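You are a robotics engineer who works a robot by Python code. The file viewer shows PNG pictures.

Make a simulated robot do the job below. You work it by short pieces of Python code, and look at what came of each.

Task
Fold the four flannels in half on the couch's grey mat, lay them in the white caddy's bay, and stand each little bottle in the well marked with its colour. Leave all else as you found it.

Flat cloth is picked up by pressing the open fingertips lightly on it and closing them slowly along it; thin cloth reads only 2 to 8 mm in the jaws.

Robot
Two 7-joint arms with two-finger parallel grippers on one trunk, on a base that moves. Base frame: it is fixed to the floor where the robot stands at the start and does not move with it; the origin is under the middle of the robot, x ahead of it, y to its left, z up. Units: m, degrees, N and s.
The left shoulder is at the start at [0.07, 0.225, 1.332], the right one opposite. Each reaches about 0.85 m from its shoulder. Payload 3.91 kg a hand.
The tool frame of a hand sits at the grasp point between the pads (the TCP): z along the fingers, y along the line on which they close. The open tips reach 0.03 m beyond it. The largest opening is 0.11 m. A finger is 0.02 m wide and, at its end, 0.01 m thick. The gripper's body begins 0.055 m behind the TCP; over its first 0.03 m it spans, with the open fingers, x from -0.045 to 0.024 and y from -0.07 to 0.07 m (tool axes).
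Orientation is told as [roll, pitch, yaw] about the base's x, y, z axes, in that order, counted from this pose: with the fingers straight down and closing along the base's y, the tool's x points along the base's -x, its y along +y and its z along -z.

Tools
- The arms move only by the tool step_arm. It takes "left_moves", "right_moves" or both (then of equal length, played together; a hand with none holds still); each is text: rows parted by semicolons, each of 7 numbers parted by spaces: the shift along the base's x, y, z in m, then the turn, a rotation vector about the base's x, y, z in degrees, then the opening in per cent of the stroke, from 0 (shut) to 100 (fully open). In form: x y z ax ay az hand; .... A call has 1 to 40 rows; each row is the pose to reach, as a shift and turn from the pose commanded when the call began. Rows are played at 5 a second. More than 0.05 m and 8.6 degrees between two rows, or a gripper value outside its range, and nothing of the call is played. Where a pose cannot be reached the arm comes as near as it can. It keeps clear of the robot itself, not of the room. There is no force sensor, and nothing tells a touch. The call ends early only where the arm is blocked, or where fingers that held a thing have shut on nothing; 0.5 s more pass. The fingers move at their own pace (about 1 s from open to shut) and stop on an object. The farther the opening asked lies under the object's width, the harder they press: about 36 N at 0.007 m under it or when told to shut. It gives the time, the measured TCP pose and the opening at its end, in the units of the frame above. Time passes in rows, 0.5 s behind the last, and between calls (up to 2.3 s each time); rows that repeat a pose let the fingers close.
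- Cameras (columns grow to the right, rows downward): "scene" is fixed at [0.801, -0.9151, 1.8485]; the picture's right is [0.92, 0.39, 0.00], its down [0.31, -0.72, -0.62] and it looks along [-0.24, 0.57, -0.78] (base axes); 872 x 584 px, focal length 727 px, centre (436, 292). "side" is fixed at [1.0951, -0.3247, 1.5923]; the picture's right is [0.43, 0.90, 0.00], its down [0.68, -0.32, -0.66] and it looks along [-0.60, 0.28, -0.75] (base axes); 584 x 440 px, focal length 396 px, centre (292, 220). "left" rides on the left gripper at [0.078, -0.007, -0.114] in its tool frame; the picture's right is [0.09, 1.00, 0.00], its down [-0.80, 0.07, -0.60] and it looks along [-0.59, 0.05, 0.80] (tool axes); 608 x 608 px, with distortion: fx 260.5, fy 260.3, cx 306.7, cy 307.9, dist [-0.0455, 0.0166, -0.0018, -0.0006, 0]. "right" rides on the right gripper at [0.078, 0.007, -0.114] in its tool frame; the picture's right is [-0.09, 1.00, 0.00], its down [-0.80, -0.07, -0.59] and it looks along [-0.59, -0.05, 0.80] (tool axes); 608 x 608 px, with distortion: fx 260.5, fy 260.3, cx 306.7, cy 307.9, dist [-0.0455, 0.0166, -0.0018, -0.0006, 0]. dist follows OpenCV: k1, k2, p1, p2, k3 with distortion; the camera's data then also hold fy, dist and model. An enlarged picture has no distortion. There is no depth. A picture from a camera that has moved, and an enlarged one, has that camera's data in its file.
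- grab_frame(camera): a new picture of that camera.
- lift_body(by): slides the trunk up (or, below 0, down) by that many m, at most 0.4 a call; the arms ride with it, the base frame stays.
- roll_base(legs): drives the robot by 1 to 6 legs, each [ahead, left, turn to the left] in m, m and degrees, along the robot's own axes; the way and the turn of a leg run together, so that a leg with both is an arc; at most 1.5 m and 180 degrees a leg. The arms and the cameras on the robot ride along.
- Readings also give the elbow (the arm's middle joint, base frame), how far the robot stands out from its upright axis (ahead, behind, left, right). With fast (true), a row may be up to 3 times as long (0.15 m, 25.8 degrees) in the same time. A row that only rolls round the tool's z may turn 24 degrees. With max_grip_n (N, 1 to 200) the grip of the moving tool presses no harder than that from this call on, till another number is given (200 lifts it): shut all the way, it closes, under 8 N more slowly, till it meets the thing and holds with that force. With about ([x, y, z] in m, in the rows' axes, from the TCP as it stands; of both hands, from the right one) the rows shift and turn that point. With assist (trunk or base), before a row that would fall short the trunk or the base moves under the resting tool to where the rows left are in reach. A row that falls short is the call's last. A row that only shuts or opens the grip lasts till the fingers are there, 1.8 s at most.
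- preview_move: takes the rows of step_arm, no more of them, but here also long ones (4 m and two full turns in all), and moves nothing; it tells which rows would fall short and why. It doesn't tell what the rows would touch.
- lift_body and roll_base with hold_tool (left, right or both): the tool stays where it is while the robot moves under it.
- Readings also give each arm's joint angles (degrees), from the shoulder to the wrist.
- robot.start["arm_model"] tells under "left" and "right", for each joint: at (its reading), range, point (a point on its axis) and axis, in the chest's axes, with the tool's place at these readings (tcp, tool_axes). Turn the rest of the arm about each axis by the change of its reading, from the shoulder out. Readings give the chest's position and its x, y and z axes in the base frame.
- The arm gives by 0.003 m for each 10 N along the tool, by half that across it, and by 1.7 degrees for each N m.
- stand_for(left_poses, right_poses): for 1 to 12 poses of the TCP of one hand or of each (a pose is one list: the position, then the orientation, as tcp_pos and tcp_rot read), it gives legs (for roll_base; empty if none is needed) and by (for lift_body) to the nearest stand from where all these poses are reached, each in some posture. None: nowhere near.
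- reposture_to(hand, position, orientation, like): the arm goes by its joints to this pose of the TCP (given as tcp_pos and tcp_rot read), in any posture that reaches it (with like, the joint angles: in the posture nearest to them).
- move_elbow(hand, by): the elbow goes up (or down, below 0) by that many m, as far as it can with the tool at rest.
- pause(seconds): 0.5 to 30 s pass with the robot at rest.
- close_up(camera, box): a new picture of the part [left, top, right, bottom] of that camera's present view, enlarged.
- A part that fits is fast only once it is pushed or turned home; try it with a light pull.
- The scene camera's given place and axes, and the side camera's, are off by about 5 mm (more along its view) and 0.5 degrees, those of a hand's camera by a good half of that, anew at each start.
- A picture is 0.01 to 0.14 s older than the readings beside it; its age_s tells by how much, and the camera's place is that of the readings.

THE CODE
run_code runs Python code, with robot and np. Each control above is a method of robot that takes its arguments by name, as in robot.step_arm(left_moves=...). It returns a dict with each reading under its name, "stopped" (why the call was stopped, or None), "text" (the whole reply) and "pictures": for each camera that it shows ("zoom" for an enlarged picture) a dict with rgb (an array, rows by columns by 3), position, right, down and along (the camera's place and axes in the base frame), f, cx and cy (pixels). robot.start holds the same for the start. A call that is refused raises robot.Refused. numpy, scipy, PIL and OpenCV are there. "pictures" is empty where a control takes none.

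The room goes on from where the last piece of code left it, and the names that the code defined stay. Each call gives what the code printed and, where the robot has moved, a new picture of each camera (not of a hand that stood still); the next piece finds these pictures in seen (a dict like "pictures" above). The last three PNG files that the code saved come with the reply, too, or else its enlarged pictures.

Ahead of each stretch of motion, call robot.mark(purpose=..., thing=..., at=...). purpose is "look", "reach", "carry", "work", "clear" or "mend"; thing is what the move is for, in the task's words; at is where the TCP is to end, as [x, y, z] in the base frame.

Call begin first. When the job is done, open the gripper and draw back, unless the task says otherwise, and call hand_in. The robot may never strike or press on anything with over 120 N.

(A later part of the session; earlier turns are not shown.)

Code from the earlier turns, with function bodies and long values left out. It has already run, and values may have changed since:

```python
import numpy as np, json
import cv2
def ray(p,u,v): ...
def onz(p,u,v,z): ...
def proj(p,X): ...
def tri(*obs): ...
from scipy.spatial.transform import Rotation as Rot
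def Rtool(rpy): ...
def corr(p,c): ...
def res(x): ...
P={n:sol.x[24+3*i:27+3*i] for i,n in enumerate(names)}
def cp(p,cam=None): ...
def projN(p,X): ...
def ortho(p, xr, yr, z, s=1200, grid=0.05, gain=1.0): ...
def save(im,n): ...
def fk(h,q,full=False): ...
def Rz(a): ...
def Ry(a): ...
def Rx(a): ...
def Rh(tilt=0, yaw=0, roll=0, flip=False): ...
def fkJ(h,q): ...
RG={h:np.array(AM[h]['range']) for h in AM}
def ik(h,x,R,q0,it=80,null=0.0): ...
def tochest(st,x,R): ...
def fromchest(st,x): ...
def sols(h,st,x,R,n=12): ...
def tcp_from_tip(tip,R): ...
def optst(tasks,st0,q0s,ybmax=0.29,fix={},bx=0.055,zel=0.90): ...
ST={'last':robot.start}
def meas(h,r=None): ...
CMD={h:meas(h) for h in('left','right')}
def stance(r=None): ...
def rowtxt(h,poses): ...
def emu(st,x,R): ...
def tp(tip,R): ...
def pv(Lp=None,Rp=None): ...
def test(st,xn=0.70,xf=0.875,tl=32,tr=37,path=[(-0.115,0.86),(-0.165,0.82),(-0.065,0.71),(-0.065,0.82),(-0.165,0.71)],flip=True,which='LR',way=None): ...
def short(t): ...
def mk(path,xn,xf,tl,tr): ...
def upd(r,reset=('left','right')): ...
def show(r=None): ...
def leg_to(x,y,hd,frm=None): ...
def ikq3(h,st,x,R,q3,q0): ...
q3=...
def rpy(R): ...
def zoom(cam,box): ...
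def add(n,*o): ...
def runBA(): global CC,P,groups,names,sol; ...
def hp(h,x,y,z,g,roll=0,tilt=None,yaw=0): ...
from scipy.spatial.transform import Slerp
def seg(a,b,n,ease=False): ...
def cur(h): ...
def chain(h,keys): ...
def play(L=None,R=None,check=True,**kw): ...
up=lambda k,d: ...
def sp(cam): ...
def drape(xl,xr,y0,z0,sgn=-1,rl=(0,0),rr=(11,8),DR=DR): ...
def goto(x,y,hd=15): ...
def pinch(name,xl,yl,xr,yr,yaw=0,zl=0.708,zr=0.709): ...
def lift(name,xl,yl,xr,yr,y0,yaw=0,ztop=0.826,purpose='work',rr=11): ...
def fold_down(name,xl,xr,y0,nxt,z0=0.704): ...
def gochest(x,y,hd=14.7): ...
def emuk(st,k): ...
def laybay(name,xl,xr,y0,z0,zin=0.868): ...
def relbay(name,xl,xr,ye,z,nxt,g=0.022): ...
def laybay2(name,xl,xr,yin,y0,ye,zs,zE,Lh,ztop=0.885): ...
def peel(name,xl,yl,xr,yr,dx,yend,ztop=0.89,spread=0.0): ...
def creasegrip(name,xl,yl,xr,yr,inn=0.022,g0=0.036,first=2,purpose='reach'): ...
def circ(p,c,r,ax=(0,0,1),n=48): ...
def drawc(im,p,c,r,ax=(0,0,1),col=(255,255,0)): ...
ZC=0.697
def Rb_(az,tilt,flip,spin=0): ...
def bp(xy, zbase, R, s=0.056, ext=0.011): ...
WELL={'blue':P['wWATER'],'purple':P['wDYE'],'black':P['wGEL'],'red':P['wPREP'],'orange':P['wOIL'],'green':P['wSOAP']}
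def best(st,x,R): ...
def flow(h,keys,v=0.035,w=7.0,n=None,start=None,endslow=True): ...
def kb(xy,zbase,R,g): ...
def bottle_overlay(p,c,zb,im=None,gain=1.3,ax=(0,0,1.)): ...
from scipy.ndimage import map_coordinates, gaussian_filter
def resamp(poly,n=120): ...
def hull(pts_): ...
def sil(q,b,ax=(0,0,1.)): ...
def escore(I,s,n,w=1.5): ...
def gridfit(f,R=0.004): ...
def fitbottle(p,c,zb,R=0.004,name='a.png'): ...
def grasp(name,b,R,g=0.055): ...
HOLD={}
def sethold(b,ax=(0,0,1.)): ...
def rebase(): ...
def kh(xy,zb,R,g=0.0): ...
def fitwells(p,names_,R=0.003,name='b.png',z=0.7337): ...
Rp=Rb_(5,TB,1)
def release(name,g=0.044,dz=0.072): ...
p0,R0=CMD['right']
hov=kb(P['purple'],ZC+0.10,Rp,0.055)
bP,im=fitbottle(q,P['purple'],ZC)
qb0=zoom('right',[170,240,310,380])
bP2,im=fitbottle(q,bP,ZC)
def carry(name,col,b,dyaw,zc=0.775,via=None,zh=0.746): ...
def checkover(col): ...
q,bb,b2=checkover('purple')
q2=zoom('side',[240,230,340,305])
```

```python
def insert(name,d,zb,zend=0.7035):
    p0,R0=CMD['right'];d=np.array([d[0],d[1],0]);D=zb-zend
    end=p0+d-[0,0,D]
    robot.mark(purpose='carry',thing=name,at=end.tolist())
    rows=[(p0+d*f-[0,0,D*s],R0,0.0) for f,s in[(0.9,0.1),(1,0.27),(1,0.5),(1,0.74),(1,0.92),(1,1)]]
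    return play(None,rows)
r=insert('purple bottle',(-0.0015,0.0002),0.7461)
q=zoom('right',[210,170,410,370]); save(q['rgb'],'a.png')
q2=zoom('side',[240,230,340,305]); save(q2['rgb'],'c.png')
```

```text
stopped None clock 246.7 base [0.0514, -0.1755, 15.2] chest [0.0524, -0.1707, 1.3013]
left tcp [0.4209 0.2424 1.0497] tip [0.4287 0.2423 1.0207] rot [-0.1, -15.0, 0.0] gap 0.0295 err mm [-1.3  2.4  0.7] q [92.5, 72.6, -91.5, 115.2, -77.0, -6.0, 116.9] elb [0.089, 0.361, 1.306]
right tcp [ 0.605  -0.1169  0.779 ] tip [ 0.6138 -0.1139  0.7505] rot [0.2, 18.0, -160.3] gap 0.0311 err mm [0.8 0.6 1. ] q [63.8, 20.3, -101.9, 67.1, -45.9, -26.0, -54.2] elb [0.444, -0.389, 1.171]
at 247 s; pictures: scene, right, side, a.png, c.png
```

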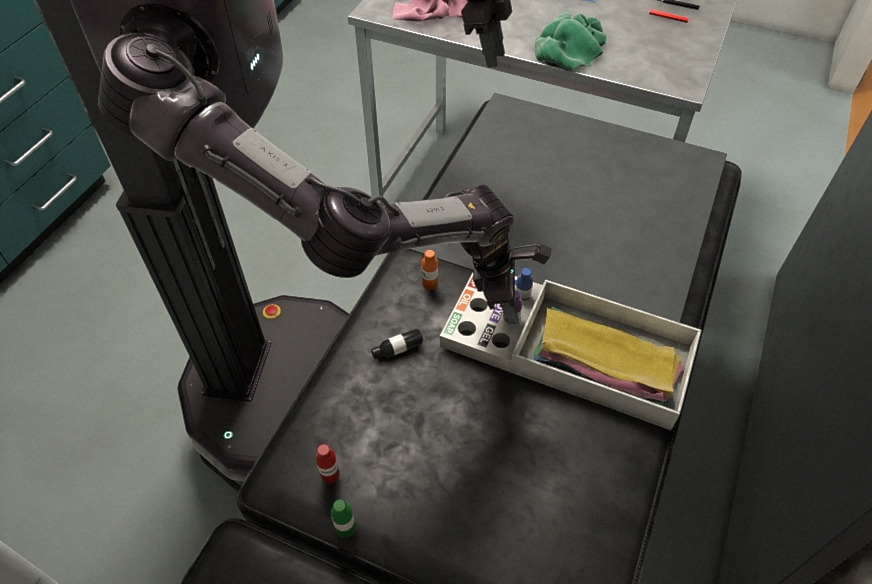

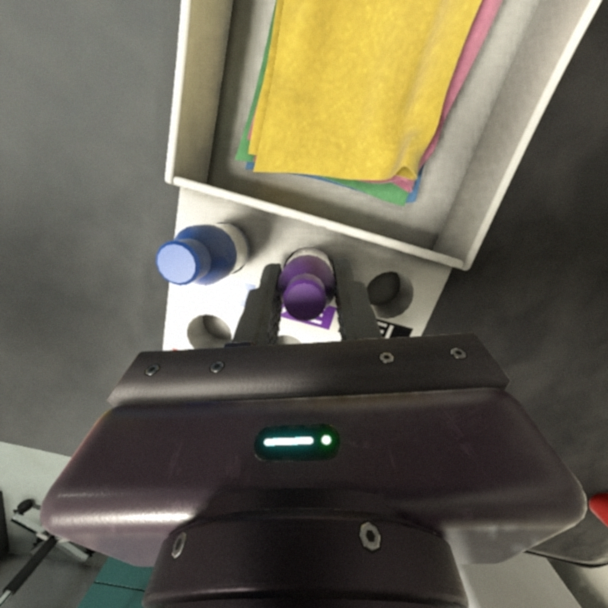

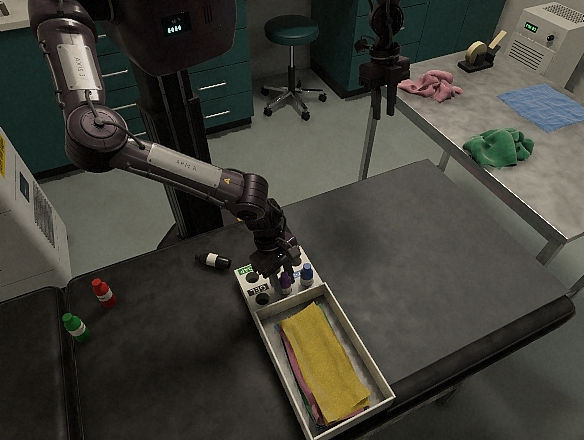

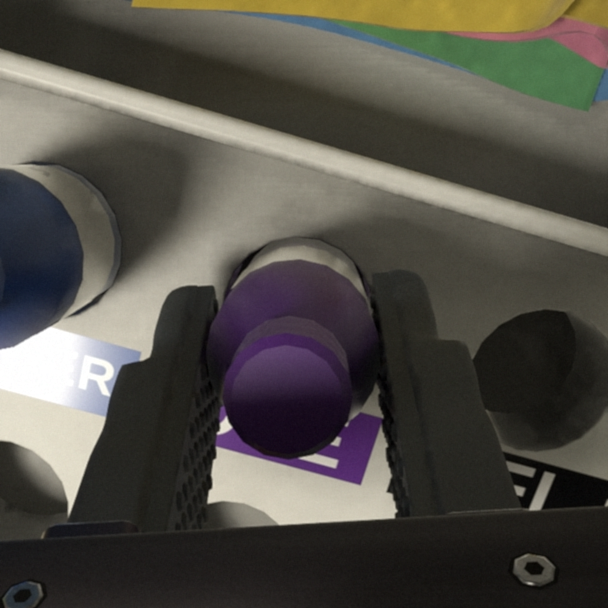

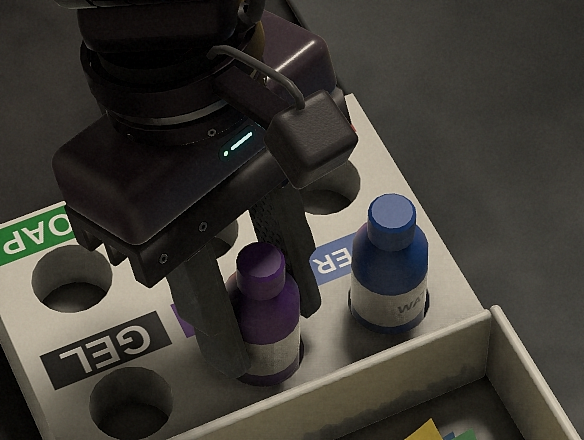

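```python
s1=zoom('scene',[355,315,445,375]); s2=zoom('side',[182,238,242,283])
from scipy.optimize import minimize
pics=[s1,s2,qb0]
Is=[gaussian_filter(np.sqrt(p['rgb'].astype(float)/255)*255,(1.5,1.5,0)) for p in pics];qs=[cp(p) for p in pics]
def bb_(x):
    a=np.radians(x[2]);ax_=np.array([np.cos(a),np.sin(a),0]);c=np.array([x[0],x[1],0.713]);return c-ax_*0.048,ax_
x0=np.array([(0.4647+0.3989)/2,(-0.2124-0.2841)/2,227.5])
for i in range(3):
    best=None
    for dx in np.arange(-0.005,0.0051,0.001):
        for dy in np.arange(-0.005,0.0051,0.001):
            for da in np.arange(-5,5.1,1.25):
                x=x0+[dx,dy,da];s=escore(Is[i],*sil(qs[i],*bb_(x)))
                if best is None or s>best[0]: best=(s,x)
    print(i,best)
    im=np.clip(pics[i]['rgb']*1.8,0,255).astype('u1').copy()
    for x,y in sil(qs[i],*bb_(best[1]))[0]: cv2.circle(im,(int(x),int(y)),1,(255,255,0),-1)
    save(im,'abc'[i]+'.png')
```

```text
0 (np.float64(18.107193404504567), array([  0.4308,  -0.2473, 228.75  ]))
1 (np.float64(18.502250265003223), array([  0.4318,  -0.2463, 228.75  ]))
2 (np.float64(13.620385175394253), array([  0.4308,  -0.2453, 228.75  ]))
at 247 s; pictures: a.png, b.png, c.png
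```

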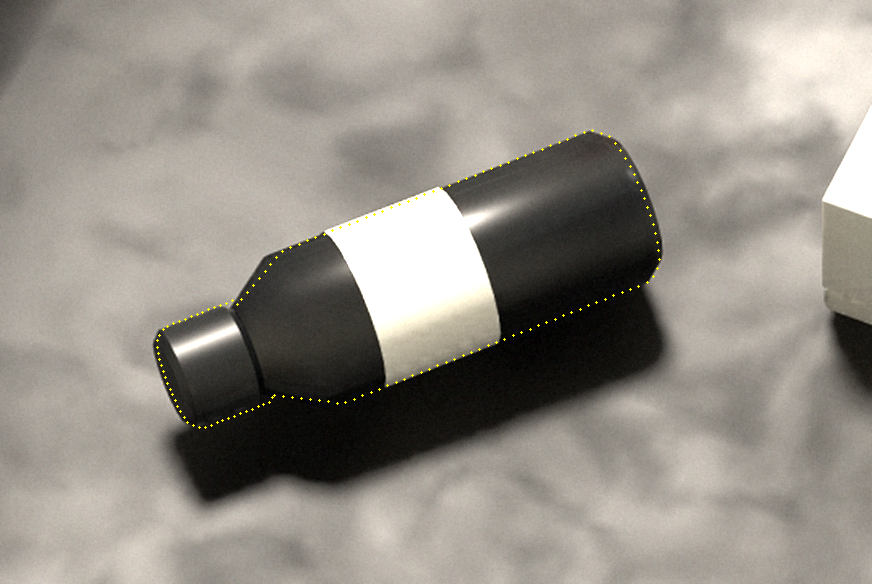

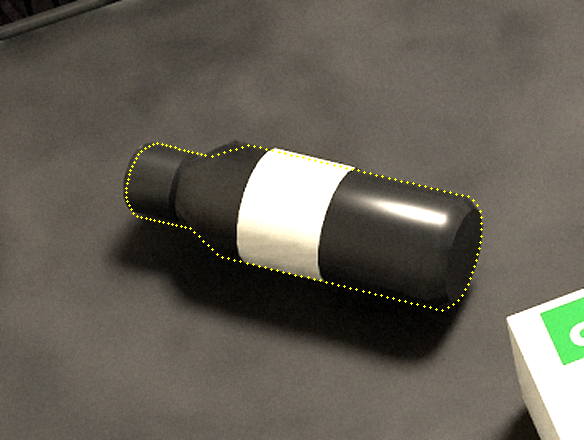

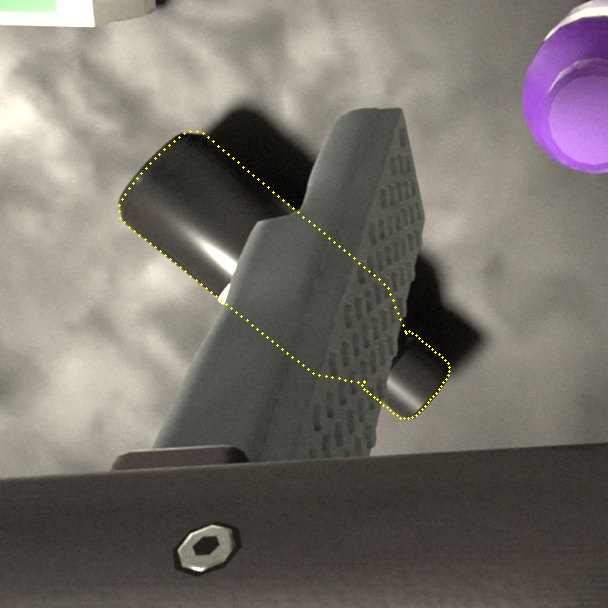

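```python
xb=np.array([0.431,-0.2462,228.75]);b0,axb=bb_(xb);azb=xb[2]-180
Rl=Rb_(azb,45,1)
def klie(b0,axb,R,back=0,g=0.06,s=0.053,ext=0.008):
    return (b0+axb*s+R[:,2]*(ext-0.03-back),R,g)
st=(0.0524,-0.1707,15.2,1.3013)
try:
    print(tochest(st,klie(b0,axb,Rl)[0],Rl))
except Exception as e: print(e)
```

```text
(array([ 0.3284, -0.1835, -0.5727]), array([[ 0.5893,  0.5527,  0.5893],
       [ 0.3908, -0.8334,  0.3908],
       [ 0.7071, -0.    , -0.7071]]))
at 247 s; pictures: none, as the robot has not moved
```

```python
def track(rows,q0,st=st,every=3):
    q=np.array(q0,float)
    for i,(p,R,g) in enumerate(rows):
        q,e,pp=ik('right',*tochest(st,p,R),q)
        if i%every==0 or i==len(rows)-1: print(i,np.round(q),round(e,4),np.round(fromchest(st,pp)[[3,5]],2).tolist())
    return q
print(RG['right'].T)
p0,R0=CMD['right']
top=(p0+[0,0,0.072],R0,0.044)
hv=klie(b0,axb,Rl,back=0.085)
print(hv[0],klie(b0,axb,Rl)[0])
mid=(np.array([0.52,-0.19,0.865]),Slerp([0,1],Rot.from_matrix([R0,Rl]))(0.4).as_matrix(),0.05)
rowsA=flow('right',[mid,hv],v=0.04,start=top)
qa=track([top]+rowsA+[klie(b0,axb,Rl)],ST['last']['right_joint angles'])
print(pv(None,[top]+rowsA+[klie(b0,axb,Rl)]))
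Rg=Rb_(40,45,0);Gg=np.array([0.6108,-0.174,0.746+0.053])
for sg in (1,-1):
    G0=b0+axb*0.053
    ks=[]
    for f,z in((0.0,0.76),(0.15,0.81),(0.4,0.835),(0.7,0.84),(0.95,0.825)):
        G=G0*(1-f)+Gg*f;G[2]=z;R=Rz(-8.75*f)@Rl@Rz(sg*180*min(1,f/0.95));ks.append((G+R[:,2]*(-0.022),R,0))
    ks.append((Gg-Rg[:,2]*0.022,Rg,0))
    rowsB=flow('right',ks,start=klie(b0,axb,Rl,g=0),w=7.5)
    print(sg,len(rowsB));track(rowsB,qa,every=5)
```

```text
[[ -66.  -10. -147.    2.  -84. -115. -172.]
 [ 170.  147.  147.  144.   84.  115.  172.]]
[ 0.3778 -0.3068  0.7887] [ 0.4174 -0.2617  0.7286]
0 [ 69.  26. -98.  78. -56. -27. -49.] 0.0002 [[0.46, -0.41, 1.2], [0.55, -0.14, 1.03]]
3 [  69.   43. -103.  102.  -44.  -35.  -56.] 0.0 [[0.43, -0.49, 1.22], [0.48, -0.2, 1.04]]
6 [  65.   63. -117.  120.   -8.  -39.  -88.] 0.0001 [[0.37, -0.58, 1.23], [0.39, -0.29, 1.02]]
9 [  54.   69. -131.  118.   28.  -25. -120.] 0.0001 [[0.33, -0.61, 1.22], [0.32, -0.37, 0.96]]
12 [  44.   52. -130.   96.   37.  -19. -116.] 0.0 [[0.36, -0.55, 1.15], [0.33, -0.36, 0.86]]
every row is in reach
1 34
0 [  46.   55. -130.  100.   36.  -20. -117.] 0.0 [[0.36, -0.56, 1.17], [0.33, -0.36, 0.88]]
5 [  52.   65. -127.  114.   29.  -23. -104.] 0.0 [[0.35, -0.59, 1.21], [0.34, -0.36, 0.95]]
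10 [  54.   67. -120.  116.   20.  -26.  -70.] 0.0002 [[0.34, -0.6, 1.22], [0.37, -0.34, 0.97]]
15 [  53.   66. -112.  115.   12.  -27.  -31.] 0.0002 [[0.35, -0.6, 1.21], [0.4, -0.32, 0.99]]
20 [  51.   63. -104.  111.    5.  -28.    8.] 0.0002 [[0.36, -0.59, 1.2], [0.43, -0.31, 0.99]]
25 [ 48.  60. -96. 107.  -0. -28.  42.] 0.0001 [[0.36, -0.57, 1.19], [0.46, -0.29, 0.99]]
30 [ 45.  55. -90. 101.  -3. -27.  68.] 0.0001 [[0.36, -0.56, 1.17], [0.48, -0.28, 0.98]]
33 [ 43.  50. -89.  92.  -2. -25.  73.] 0.0 [[0.37, -0.54, 1.15], [0.5, -0.27, 0.95]]
-1 32
0 [  46.   55. -130.  100.   36.  -20. -117.] 0.0 [[0.36, -0.56, 1.17], [0.33, -0.36, 0.88]]
5 [  58.   63. -133.  114.   30.  -24. -136.] 0.0002 [[0.36, -0.59, 1.21], [0.34, -0.35, 0.95]]
10 [  68.   63. -135.  116.   23.  -27. -162.] 0.0002 [[0.37, -0.58, 1.23], [0.37, -0.34, 0.98]]
15 [  86.   52. -145.  114.   22.  -30. -170.] 0.1009 [[0.42, -0.54, 1.27], [0.43, -0.3, 1.01]]
20 [ 102.   43. -145.  115.   20.  -24. -170.] 0.2793 [[0.44, -0.5, 1.33], [0.48, -0.24, 1.09]]
25 [ 117.   31. -145.  118.   17.  -16. -170.] 0.4196 [[0.45, -0.44, 1.41], [0.47, -0.18, 1.17]]
30 [ 126.   11. -145.  122.   21.  -13. -170.] 0.5162 [[0.43, -0.35, 1.46], [0.41, -0.12, 1.19]]
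31 [ 123.   10. -145.  119.   22.  -13. -170.] 0.529 [[0.43, -0.34, 1.45], [0.41, -0.11, 1.18]]
at 247 s; pictures: scene, side
```

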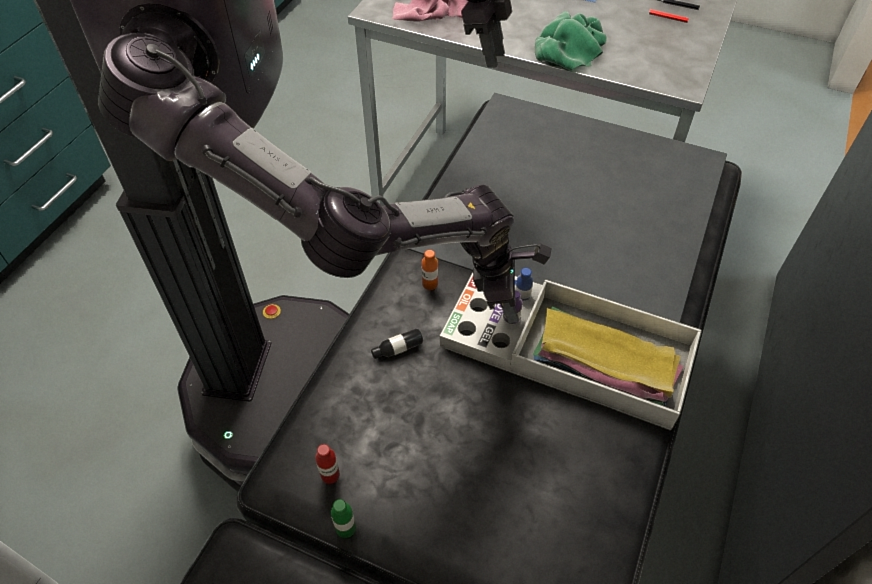

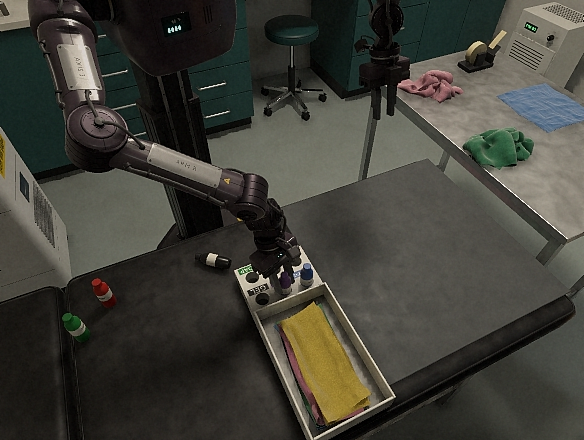

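```python
r=release('purple bottle')
robot.mark(purpose='reach',thing='black bottle',at=hv[0].tolist())
r=play(None,flow('right',[mid,hv],v=0.04))
q=zoom('right',[210,150,410,350])
def fitlying(p,x0,R=0.004,name='a.png'):
    I=gaussian_filter(np.sqrt(p['rgb'].astype(float)/255)*255,(1.5,1.5,0));qq=cp(p);x=np.array(x0,float)
    for stp,m,sa in((0.001,int(R/0.001),1.0),(0.00033,3,0.33)):
        g=[(escore(I,*sil(qq,*bb_(x+[i*stp,j*stp,k*sa]))),i,j,k) for i in range(-m,m+1) for j in range(-m,m+1) for k in range(-3,4)]
        sc,i,j,k=max(g);x=x+[i*stp,j*stp,k*sa]
    im=np.clip(p['rgb']*1.6,0,255).astype('u1').copy()
    for a,b in sil(qq,*bb_(x))[0]: cv2.circle(im,(int(a),int(b)),1,(255,255,0),-1)
    save(im,name);print(x,sc);return x
xb2=fitlying(q,xb)
```

```text
stopped None clock 248.6 base [0.0514, -0.1755, 15.2] chest [0.0524, -0.1708, 1.3007]
left tcp [0.421  0.2425 1.0496] tip [0.4288 0.2424 1.0206] rot [-0.1, -15.0, 0.0] gap 0.0295 err mm [-1.2  2.5  0.6] q [92.5, 72.6, -91.5, 115.1, -77.0, -5.9, 116.9] elb [0.089, 0.361, 1.305]
right tcp [ 0.6049 -0.1175  0.8502] tip [ 0.6137 -0.1145  0.8217] rot [0.3, 18.0, -160.3] gap 0.0439 err mm [ 0.7 -0.   0.2] q [70.6, 25.0, -98.9, 78.5, -56.1, -27.0, -47.0] elb [0.456, -0.41, 1.205]
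stopped None clock 251.3 base [0.0514, -0.1755, 15.2] chest [0.0508, -0.1727, 1.3016]
left tcp [0.4211 0.2414 1.0499] tip [0.4289 0.2414 1.0209] rot [0.0, -15.0, 0.0] gap 0.0295 err mm [-1.1  1.4  0.9] q [92.4, 72.4, -91.6, 114.7, -76.8, -6.0, 116.6] elb [0.091, 0.361, 1.306]
right tcp [ 0.3783 -0.3076  0.7893] tip [ 0.3924 -0.2916  0.7682] rot [0.2, 45.2, -131.1] gap 0.059 err mm [ 0.5 -0.8  0.6] q [38.6, 69.3, -124.3, 112.4, 37.2, -15.6, -129.2] elb [0.31, -0.621, 1.2]
[  0.4303  -0.2475 228.75  ] 22.58121328521006
at 251 s; pictures: scene, right, side, a.png
```

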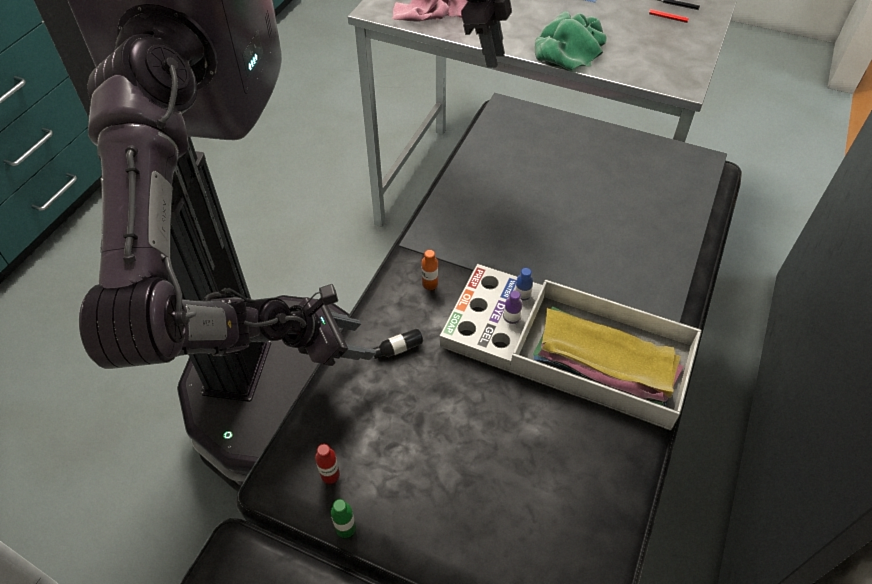

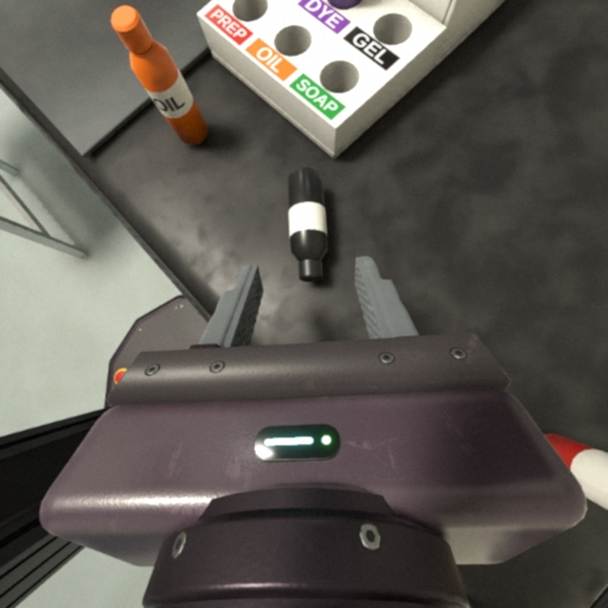

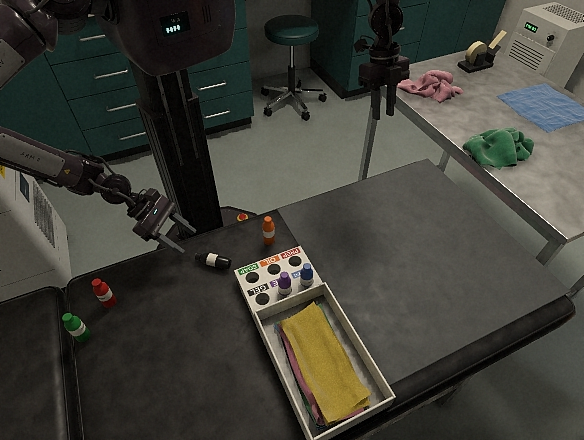

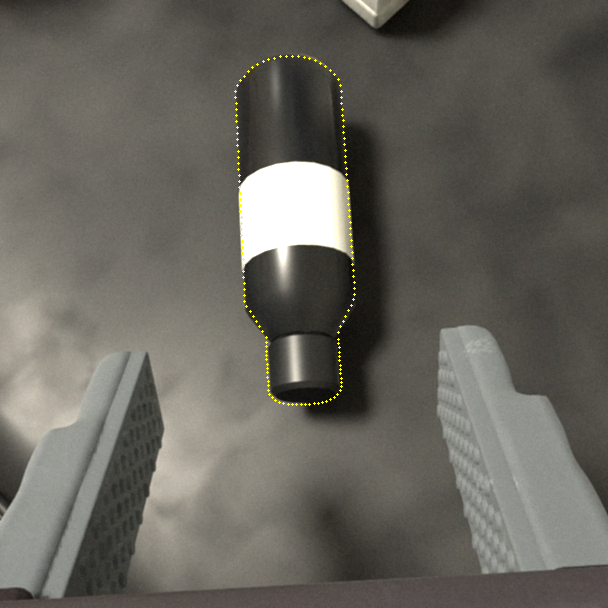

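```python
qo=zoom('right',[90,0,250,160])
rebase()
b0,axb=bb_(xb2)
k=klie(b0,axb,Rl,g=0.055)
robot.mark(purpose='reach',thing='black bottle',at=k[0].tolist())
rows=flow('right',[k],v=0.022)+[(k[0],k[1],0.0)]
r=play(None,rows,max_grip_n=15)
q=zoom('right',[190,110,430,350]);xb3=fitlying(q,xb2)
q2=zoom('scene',[325,295,445,375]); save(np.clip(q2['rgb']*1.5,0,255).astype('u1'),'b.png')
```

```text
stopped None clock 254.6 base [0.0514, -0.1755, 15.2] chest [0.0512, -0.1722, 1.3016]
left tcp [0.4212 0.2417 1.0498] tip [0.429  0.2417 1.0208] rot [0.0, -15.0, 0.0] gap 0.0295 err mm [-1.   1.7  0.8] q [92.4, 72.4, -91.6, 114.8, -76.8, -6.0, 116.7] elb [0.0899, 0.361, 1.306]
right tcp [ 0.4166 -0.2622  0.7279] tip [ 0.4305 -0.2463  0.7066] rot [0.0, 44.8, -131.2] gap 0.0308 err mm [-0.2  0.8 -0.7] q [36.9, 54.7, -119.0, 96.6, 32.6, -17.8, -120.7] elb [0.336, -0.572, 1.146]
[  0.4297  -0.2462 228.08  ] 19.738708568990262
at 255 s; pictures: scene, right, side, a.png, b.png
```

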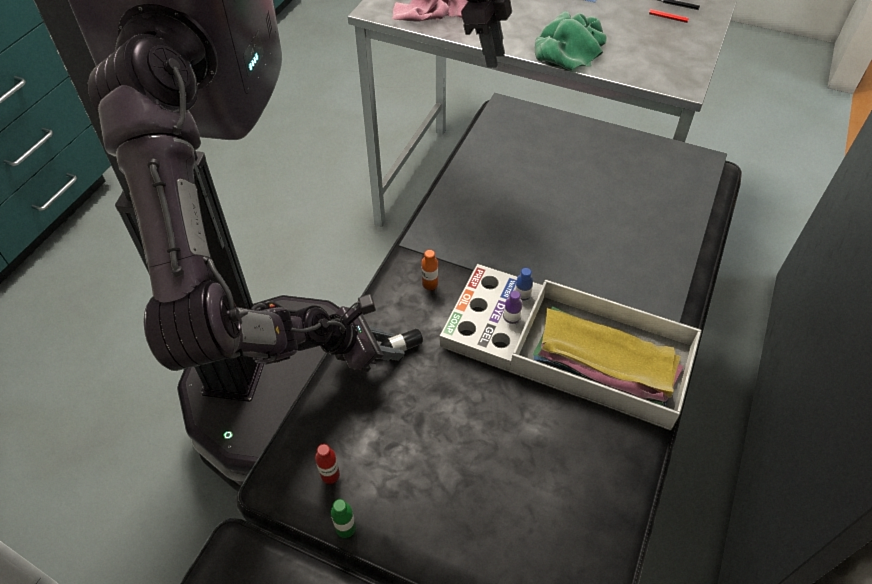

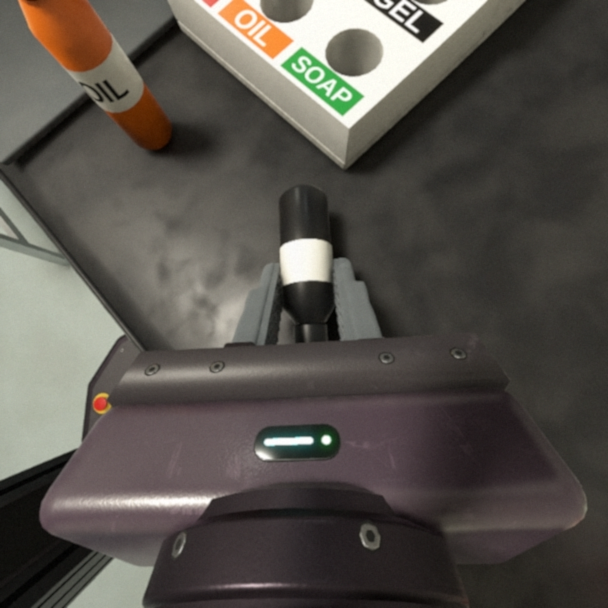

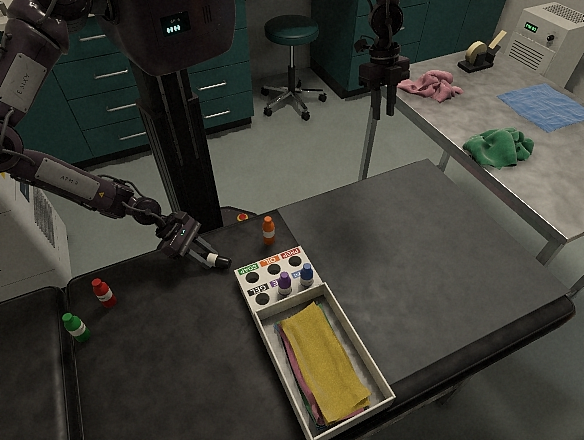

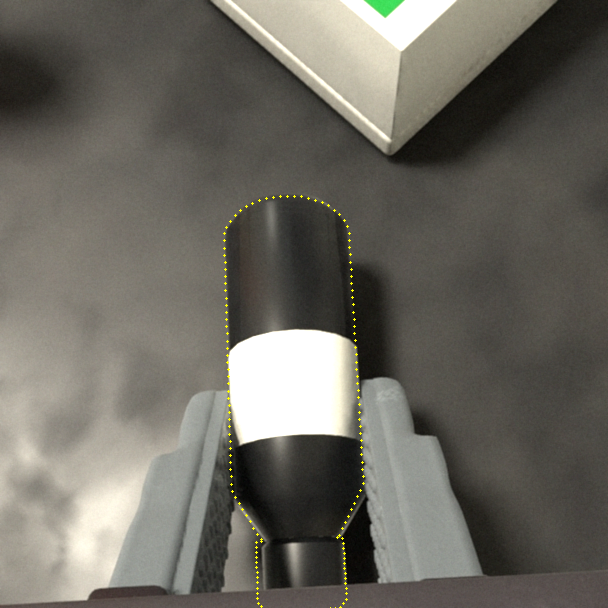

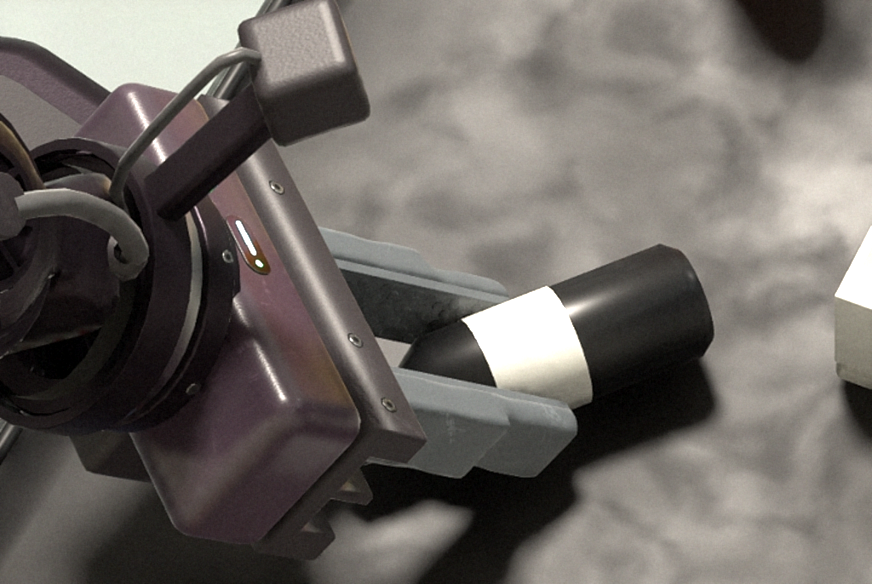

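```python
qheld=q
b0,axb=bb_([xb3[0],xb3[1],228.5]);sethold(b0,axb);rebase()
pS,RS=CMD['right']
Rg=Rb_(40,45,0);a=Rg@HOLD['ax'];v=np.cross(a,[0,0,1.]);Rg=Rot.from_rotvec(v).as_matrix()@Rg;print('axis',Rg@HOLD['ax'])
wG=np.array([0.6107,-0.1740])
Gt=HOLD['b']+HOLD['ax']*0.053   # grasp point in tool axes
G0=pS+RS@Gt;Gg=np.array([wG[0],wG[1],0.746+0.053])
ks=[]
for f,fr,z in((0.0,0.0,0.755),(0.08,0.15,0.80),(0.35,0.45,0.828),(0.7,0.78,0.832),(0.96,0.98,0.818)):
    G=G0*(1-f)+Gg*f;G[2]=z;R=Rz(-8.75*fr)@RS@Rz(180*fr);ks.append((G-R@Gt,R,0))
ks.append((Gg-Rg@Gt,Rg,0))
rowsB=flow('right',ks,w=7.5)
for p,R,g in rowsB[::3]+rowsB[-1:]:
    print(np.round(p+R@HOLD['b'],3),np.round(R@HOLD['ax'],2),np.round(p+R@[0.078,0.007,-0.114],3))
print(len(rowsB),max(np.degrees(Rot.from_matrix(b[1]@a[1].T).magnitude()) for a,b in zip(rowsB,rowsB[1:])))
robot.mark(purpose='carry',thing='black bottle',at=ks[-1][0].tolist())
r=play(None,rowsB)
q=zoom('right',[190,110,430,350]);save(q['rgb'],'a.png')
q2=zoom('side',[225,245,325,320]); save(q2['rgb'],'b.png')
q3=zoom('scene',[450,280,570,360]); save(q3['rgb'],'c.png')
```

```text
in hand [ 0.0382 -0.0005  0.0589] [-0.7096 -0.0052 -0.7046]
axis [ 0. -0.  1.]
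[ 0.461 -0.21   0.732] [-0.66 -0.75 -0.  ] [ 0.405 -0.286  0.883]
[ 0.467 -0.213  0.772] [-0.73 -0.68  0.  ] [ 0.414 -0.292  0.922]
[ 0.484 -0.218  0.794] [-0.86 -0.52  0.04] [ 0.434 -0.305  0.941]
[ 0.502 -0.223  0.805] [-0.94 -0.31  0.13] [ 0.454 -0.321  0.944]
[ 0.522 -0.227  0.809] [-0.96 -0.09  0.26] [ 0.471 -0.335  0.94 ]
[ 0.54  -0.228  0.805] [-0.89  0.11  0.44] [ 0.481 -0.344  0.926]
[ 0.554 -0.226  0.798] [-0.75  0.24  0.62] [ 0.482 -0.346  0.908]
[ 0.566 -0.22   0.79 ] [-0.56  0.28  0.78] [ 0.481 -0.338  0.893]
[ 0.577 -0.209  0.784] [-0.35  0.25  0.9 ] [ 0.479 -0.321  0.881]
[ 0.589 -0.196  0.777] [-0.18  0.17  0.97] [ 0.48  -0.3    0.872]
[ 0.601 -0.182  0.768] [-0.05  0.06  1.  ] [ 0.485 -0.277  0.862]
[ 0.611 -0.174  0.746] [ 0. -0.  1.] [ 0.49  -0.265  0.84 ]
33 7.274538933111207
NOT PLAYED: right hand would fall short: row 32, 33 (row 32: joint 3, 7 at its end (1 is at the shoulder); short by 0.002 m and 79.0 degrees; another posture of the arm reaches the last pose; with assist the robot looks for a place from which the rows are in reach)
Traceback (most recent call last):
  File "code104", line 17, in <module>
    r=play(None,rowsB)
  File "code27", line 23, in play
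    print('NOT PLAYED:',t);raise RuntimeError('preview')
                           ^^^^^^^^^^^^^^^^^^^^^^^^^^^^^
RuntimeError: preview
at 255 s; pictures: scene, side
```

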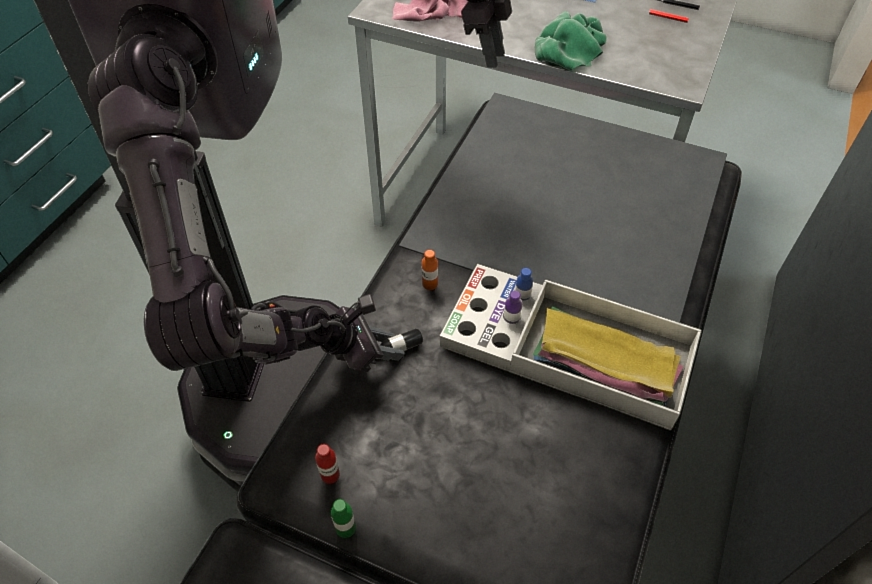

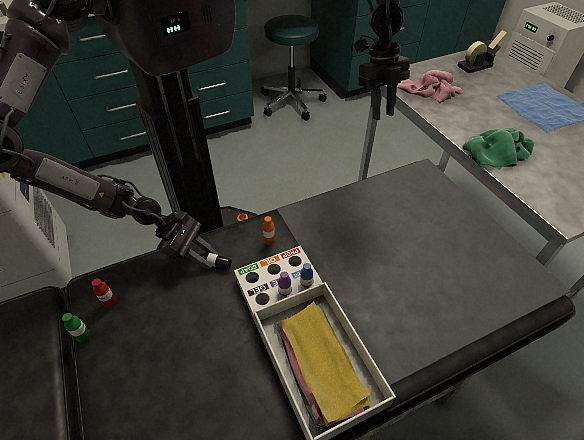

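```python
t=rowtxt('right',rowsB).split(';');print('\n'.join(t[-5:]))
def unwrap(txt):
    A=np.array([[float(x) for x in r_.split()] for r_ in txt.split(';')]);prev=np.zeros(3)
    for a in A:
        v=a[3:6];n=np.linalg.norm(v)
        if n>90:
            alt=v/n*(n-360)
            if np.linalg.norm(alt-prev)<np.linalg.norm(v-prev): a[3:6]=alt
        prev=a[3:6].copy()
    return ';'.join(' '.join('%.5f'%x for x in a) for a in A)
t2=unwrap(rowtxt('right',rowsB));print('\n'.join(t2.split(';')[-5:]))
print(robot.preview_move(right_moves=t2)['text'])
```

```text
 0.15770 0.06894 0.11401 84.756 84.134 -121.387 0.00
 0.16422 0.07167 0.11133 87.452 86.482 -124.582 0.00
 0.17044 0.07429 0.10828 89.938 88.633 -127.501 0.00
 0.17632 0.07677 0.10390 -88.984 -87.316 125.340 0.00
 0.18216 0.07925 0.08673 -88.249 -85.968 122.861 0.00
0.15770 0.06894 0.11401 84.75600 84.13400 -121.38700 0.00000
0.16422 0.07167 0.11133 87.45200 86.48200 -124.58200 0.00000
0.17044 0.07429 0.10828 89.93800 88.63300 -127.50100 0.00000
0.17632 0.07677 0.10390 92.22221 90.49351 -129.90124 0.00000
0.18216 0.07925 0.08673 94.34356 91.90503 -131.34589 0.00000
every row is in reach
at 255 s; pictures: scene, side
```

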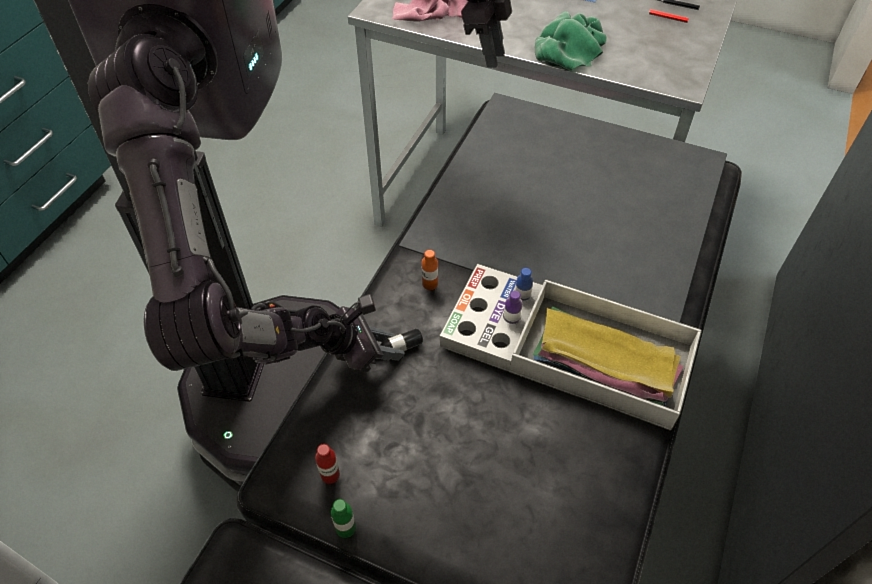

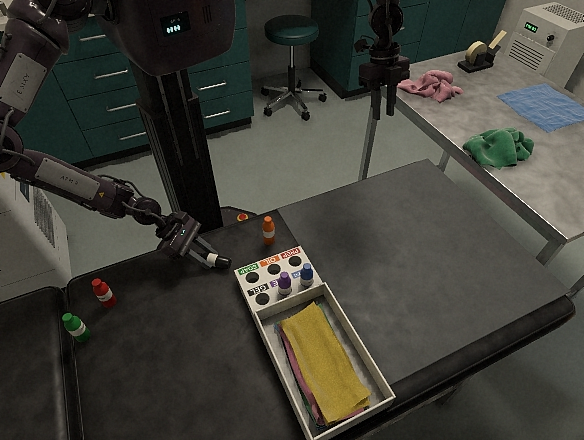

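```python
Rg=Rz(12)@Rg
ks=[]
for f,fr,z in((0.0,0.0,0.755),(0.08,0.15,0.80),(0.35,0.45,0.828),(0.7,0.78,0.832),(0.96,0.98,0.818)):
    G=G0*(1-f)+Gg*f;G[2]=z;R=Rz(3.25*fr)@RS@Rz(180*fr);ks.append((G-R@Gt,R,0))
ks.append((Gg-Rg@Gt,Rg,0))
rowsB=flow('right',ks,w=7.5)
print(rowtxt('right',rowsB).split(';')[-3:],len(rowsB))
robot.mark(purpose='carry',thing='black bottle',at=ks[-1][0].tolist())
r=play(None,rowsB)
q=zoom('right',[190,110,430,350]);save(q['rgb'],'a.png')
q2=zoom('side',[225,245,325,320]); save(q2['rgb'],'b.png')
q3=zoom('scene',[450,280,570,360]); save(q3['rgb'],'c.png')
```

```text
[' 0.17249 0.07211 0.10832 77.028 93.000 -121.311 0.00', ' 0.17849 0.07457 0.10375 78.722 95.029 -123.907 0.00', ' 0.18429 0.07696 0.08673 80.288 96.535 -125.500 0.00'] 32
stopped None clock 262.1 base [0.0514, -0.1755, 15.2] chest [0.0521, -0.1718, 1.3012]
left tcp [0.4212 0.2419 1.0497] tip [0.429  0.2418 1.0207] rot [-0.1, -15.0, 0.0] gap 0.0295 err mm [-1.   1.9  0.7] q [92.5, 72.6, -91.5, 115.0, -76.9, -5.9, 116.8] elb [0.0899, 0.361, 1.306]
right tcp [ 0.6017 -0.1846  0.8146] tip [ 0.6149 -0.168   0.7934] rot [-0.6, -45.0, 52.2] gap 0.0304 err mm [ 0.8  0.6 -0. ] q [40.1, 50.8, -81.8, 90.0, -9.2, -14.4, 62.6] elb [0.36, -0.55, 1.146]
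at 262 s; pictures: scene, right, side, a.png, b.png, c.png
```

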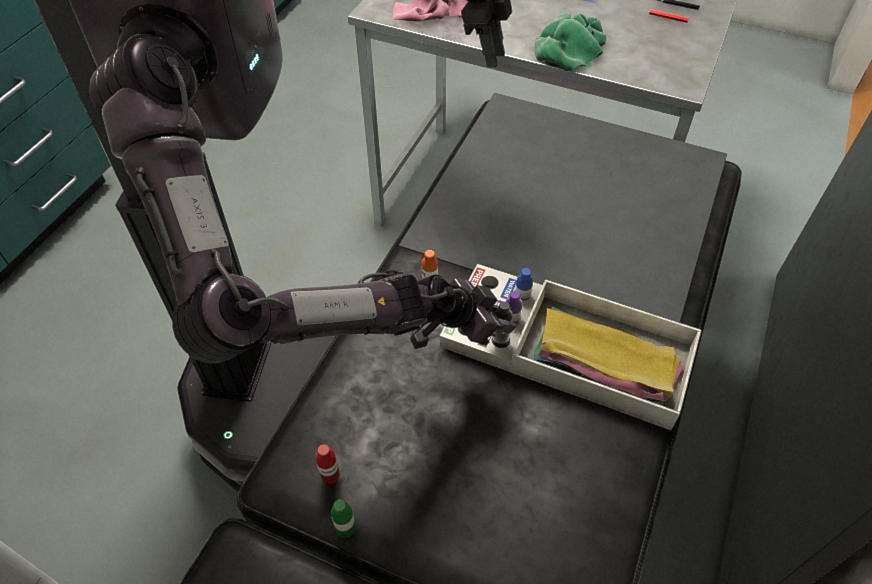

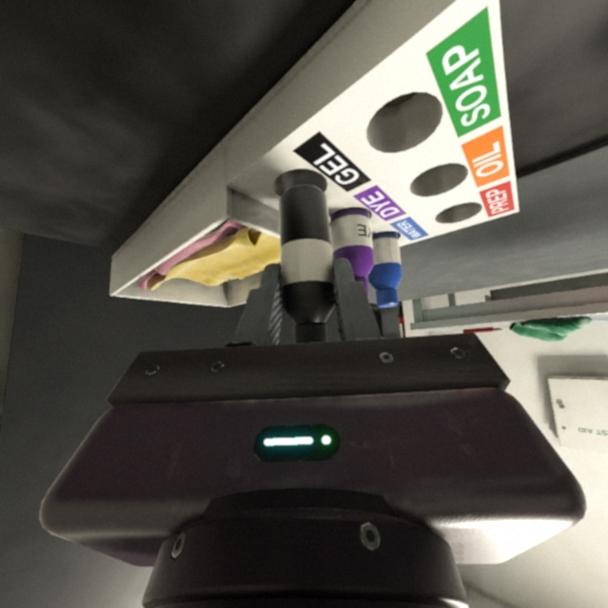

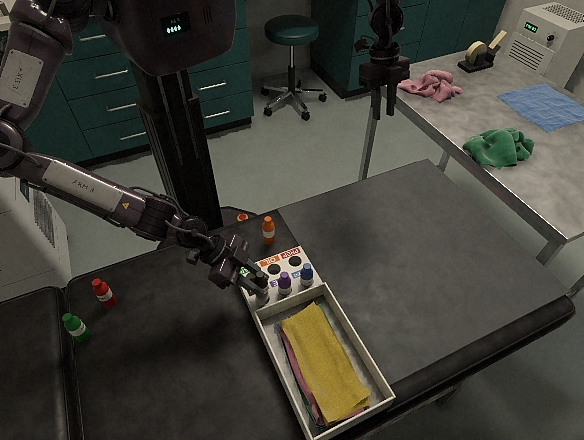

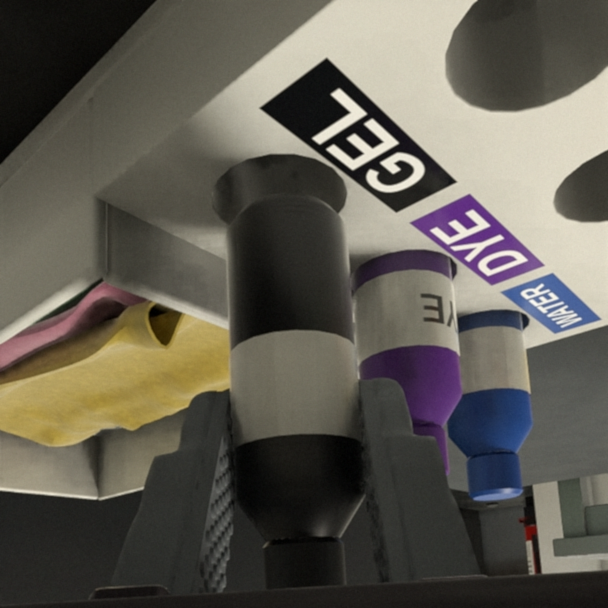

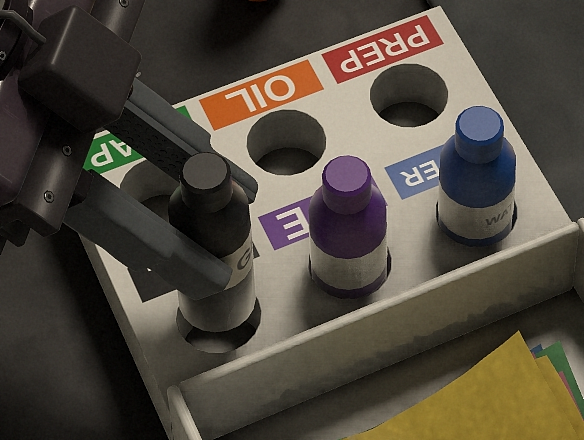

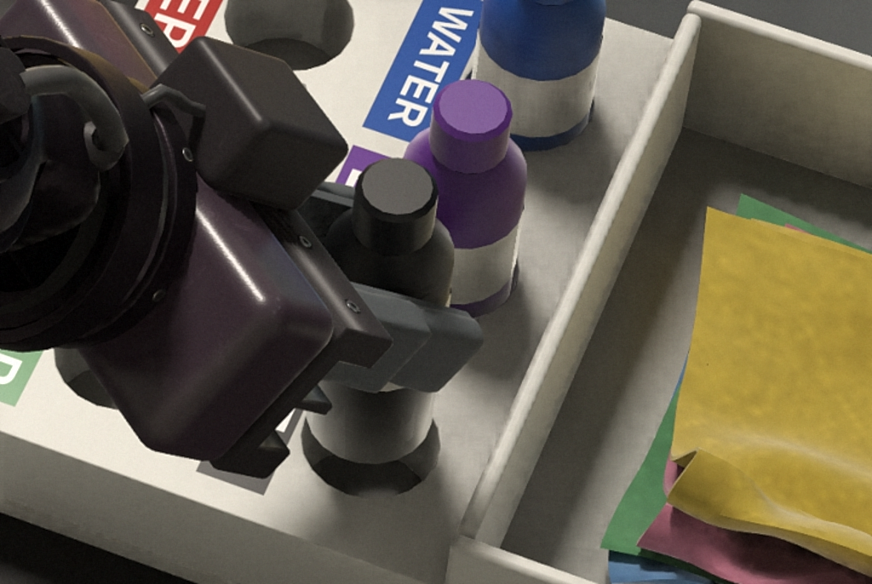

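```python
p,R=meas('right');bb=p+R@HOLD['b'];print(bb,R@HOLD['ax'])
ims=[]
for pic,nm in((q,'a'),(q2,'b'),(q3,'c')):
    b2,im=fitbottle(pic,bb,bb[2],name=None)
    fw=fitwells(pic,['black']+(['green','orange'] if nm=='a' else ['red']),name=None)
    qq=cp(pic)
    for x,y in circ(qq,[*(WELL['black'][:2]+fw['black'][0]),0.7337],0.0175,n=50): cv2.circle(im,(int(x),int(y)),1,(255,0,0),-1)
    print(nm,'well-bottle mm',(WELL['black'][:2]+fw['black'][0]-b2[:2])*1000)
    save(im,nm+'.png')
```

```text
[ 0.6115 -0.1737  0.7459] [0.0004 0.0041 1.    ]
bottle [ 0.6118 -0.1744  0.7459] shift mm [ 0.25 -0.75] score 14.8
well black [4.   2.25] 19.3
well green [3. 2.] 17.1
well orange [4. 4.] 17.7
a well-bottle mm [3.3833 1.8303]
bottle [ 0.6118 -0.1742  0.7459] shift mm [ 0.25 -0.5 ] score 22.6
well black [0. 0.] 21.1
well red [0.75 0.75] 30.0
b well-bottle mm [-0.6167 -0.6697]
bottle [ 0.6103 -0.1767  0.7459] shift mm [-1.25 -3.  ] score 19.6
well black [0. 0.] 20.8
well red [-0.5  0.5] 16.7
c well-bottle mm [0.8833 1.8303]
at 262 s; pictures: a.png, b.png, c.png
```

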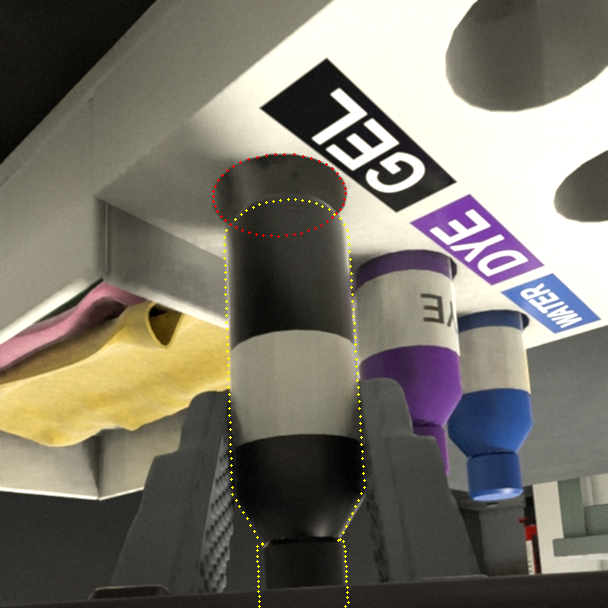

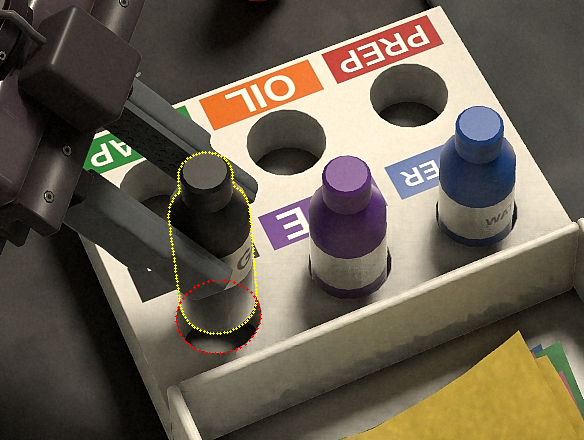

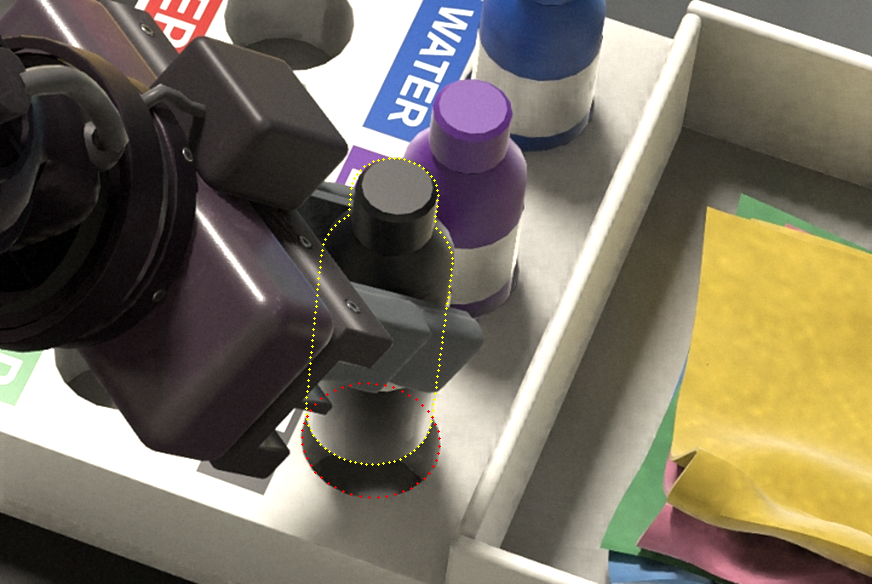

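```python
r=insert('black bottle',(0.0008,-0.0005),0.7459,zend=0.7055)
q=zoom('right',[190,110,430,350]);save(q['rgb'],'a.png')
q2=zoom('side',[225,245,325,320]); save(q2['rgb'],'b.png')
q3=zoom('scene',[450,290,570,370]); save(q3['rgb'],'c.png')
```

```text
stopped None clock 263.6 base [0.0514, -0.1756, 15.2] chest [0.0508, -0.1721, 1.3014]
left tcp [0.4204 0.2417 1.0502] tip [0.4282 0.2417 1.0212] rot [0.0, -15.0, 0.0] gap 0.0295 err mm [-1.8  1.7  1.2] q [92.4, 72.5, -91.5, 114.9, -76.9, -6.0, 116.7] elb [0.0899, 0.361, 1.306]
right tcp [ 0.6024 -0.1846  0.7772] tip [ 0.6157 -0.1679  0.7561] rot [-0.5, -45.4, 52.2] gap 0.0304 err mm [0.7 1.1 3. ] q [37.5, 46.3, -82.5, 82.1, -5.6, -10.9, 59.9] elb [0.358, -0.533, 1.127]
at 264 s; pictures: scene, right, side, a.png, b.png, c.png
```

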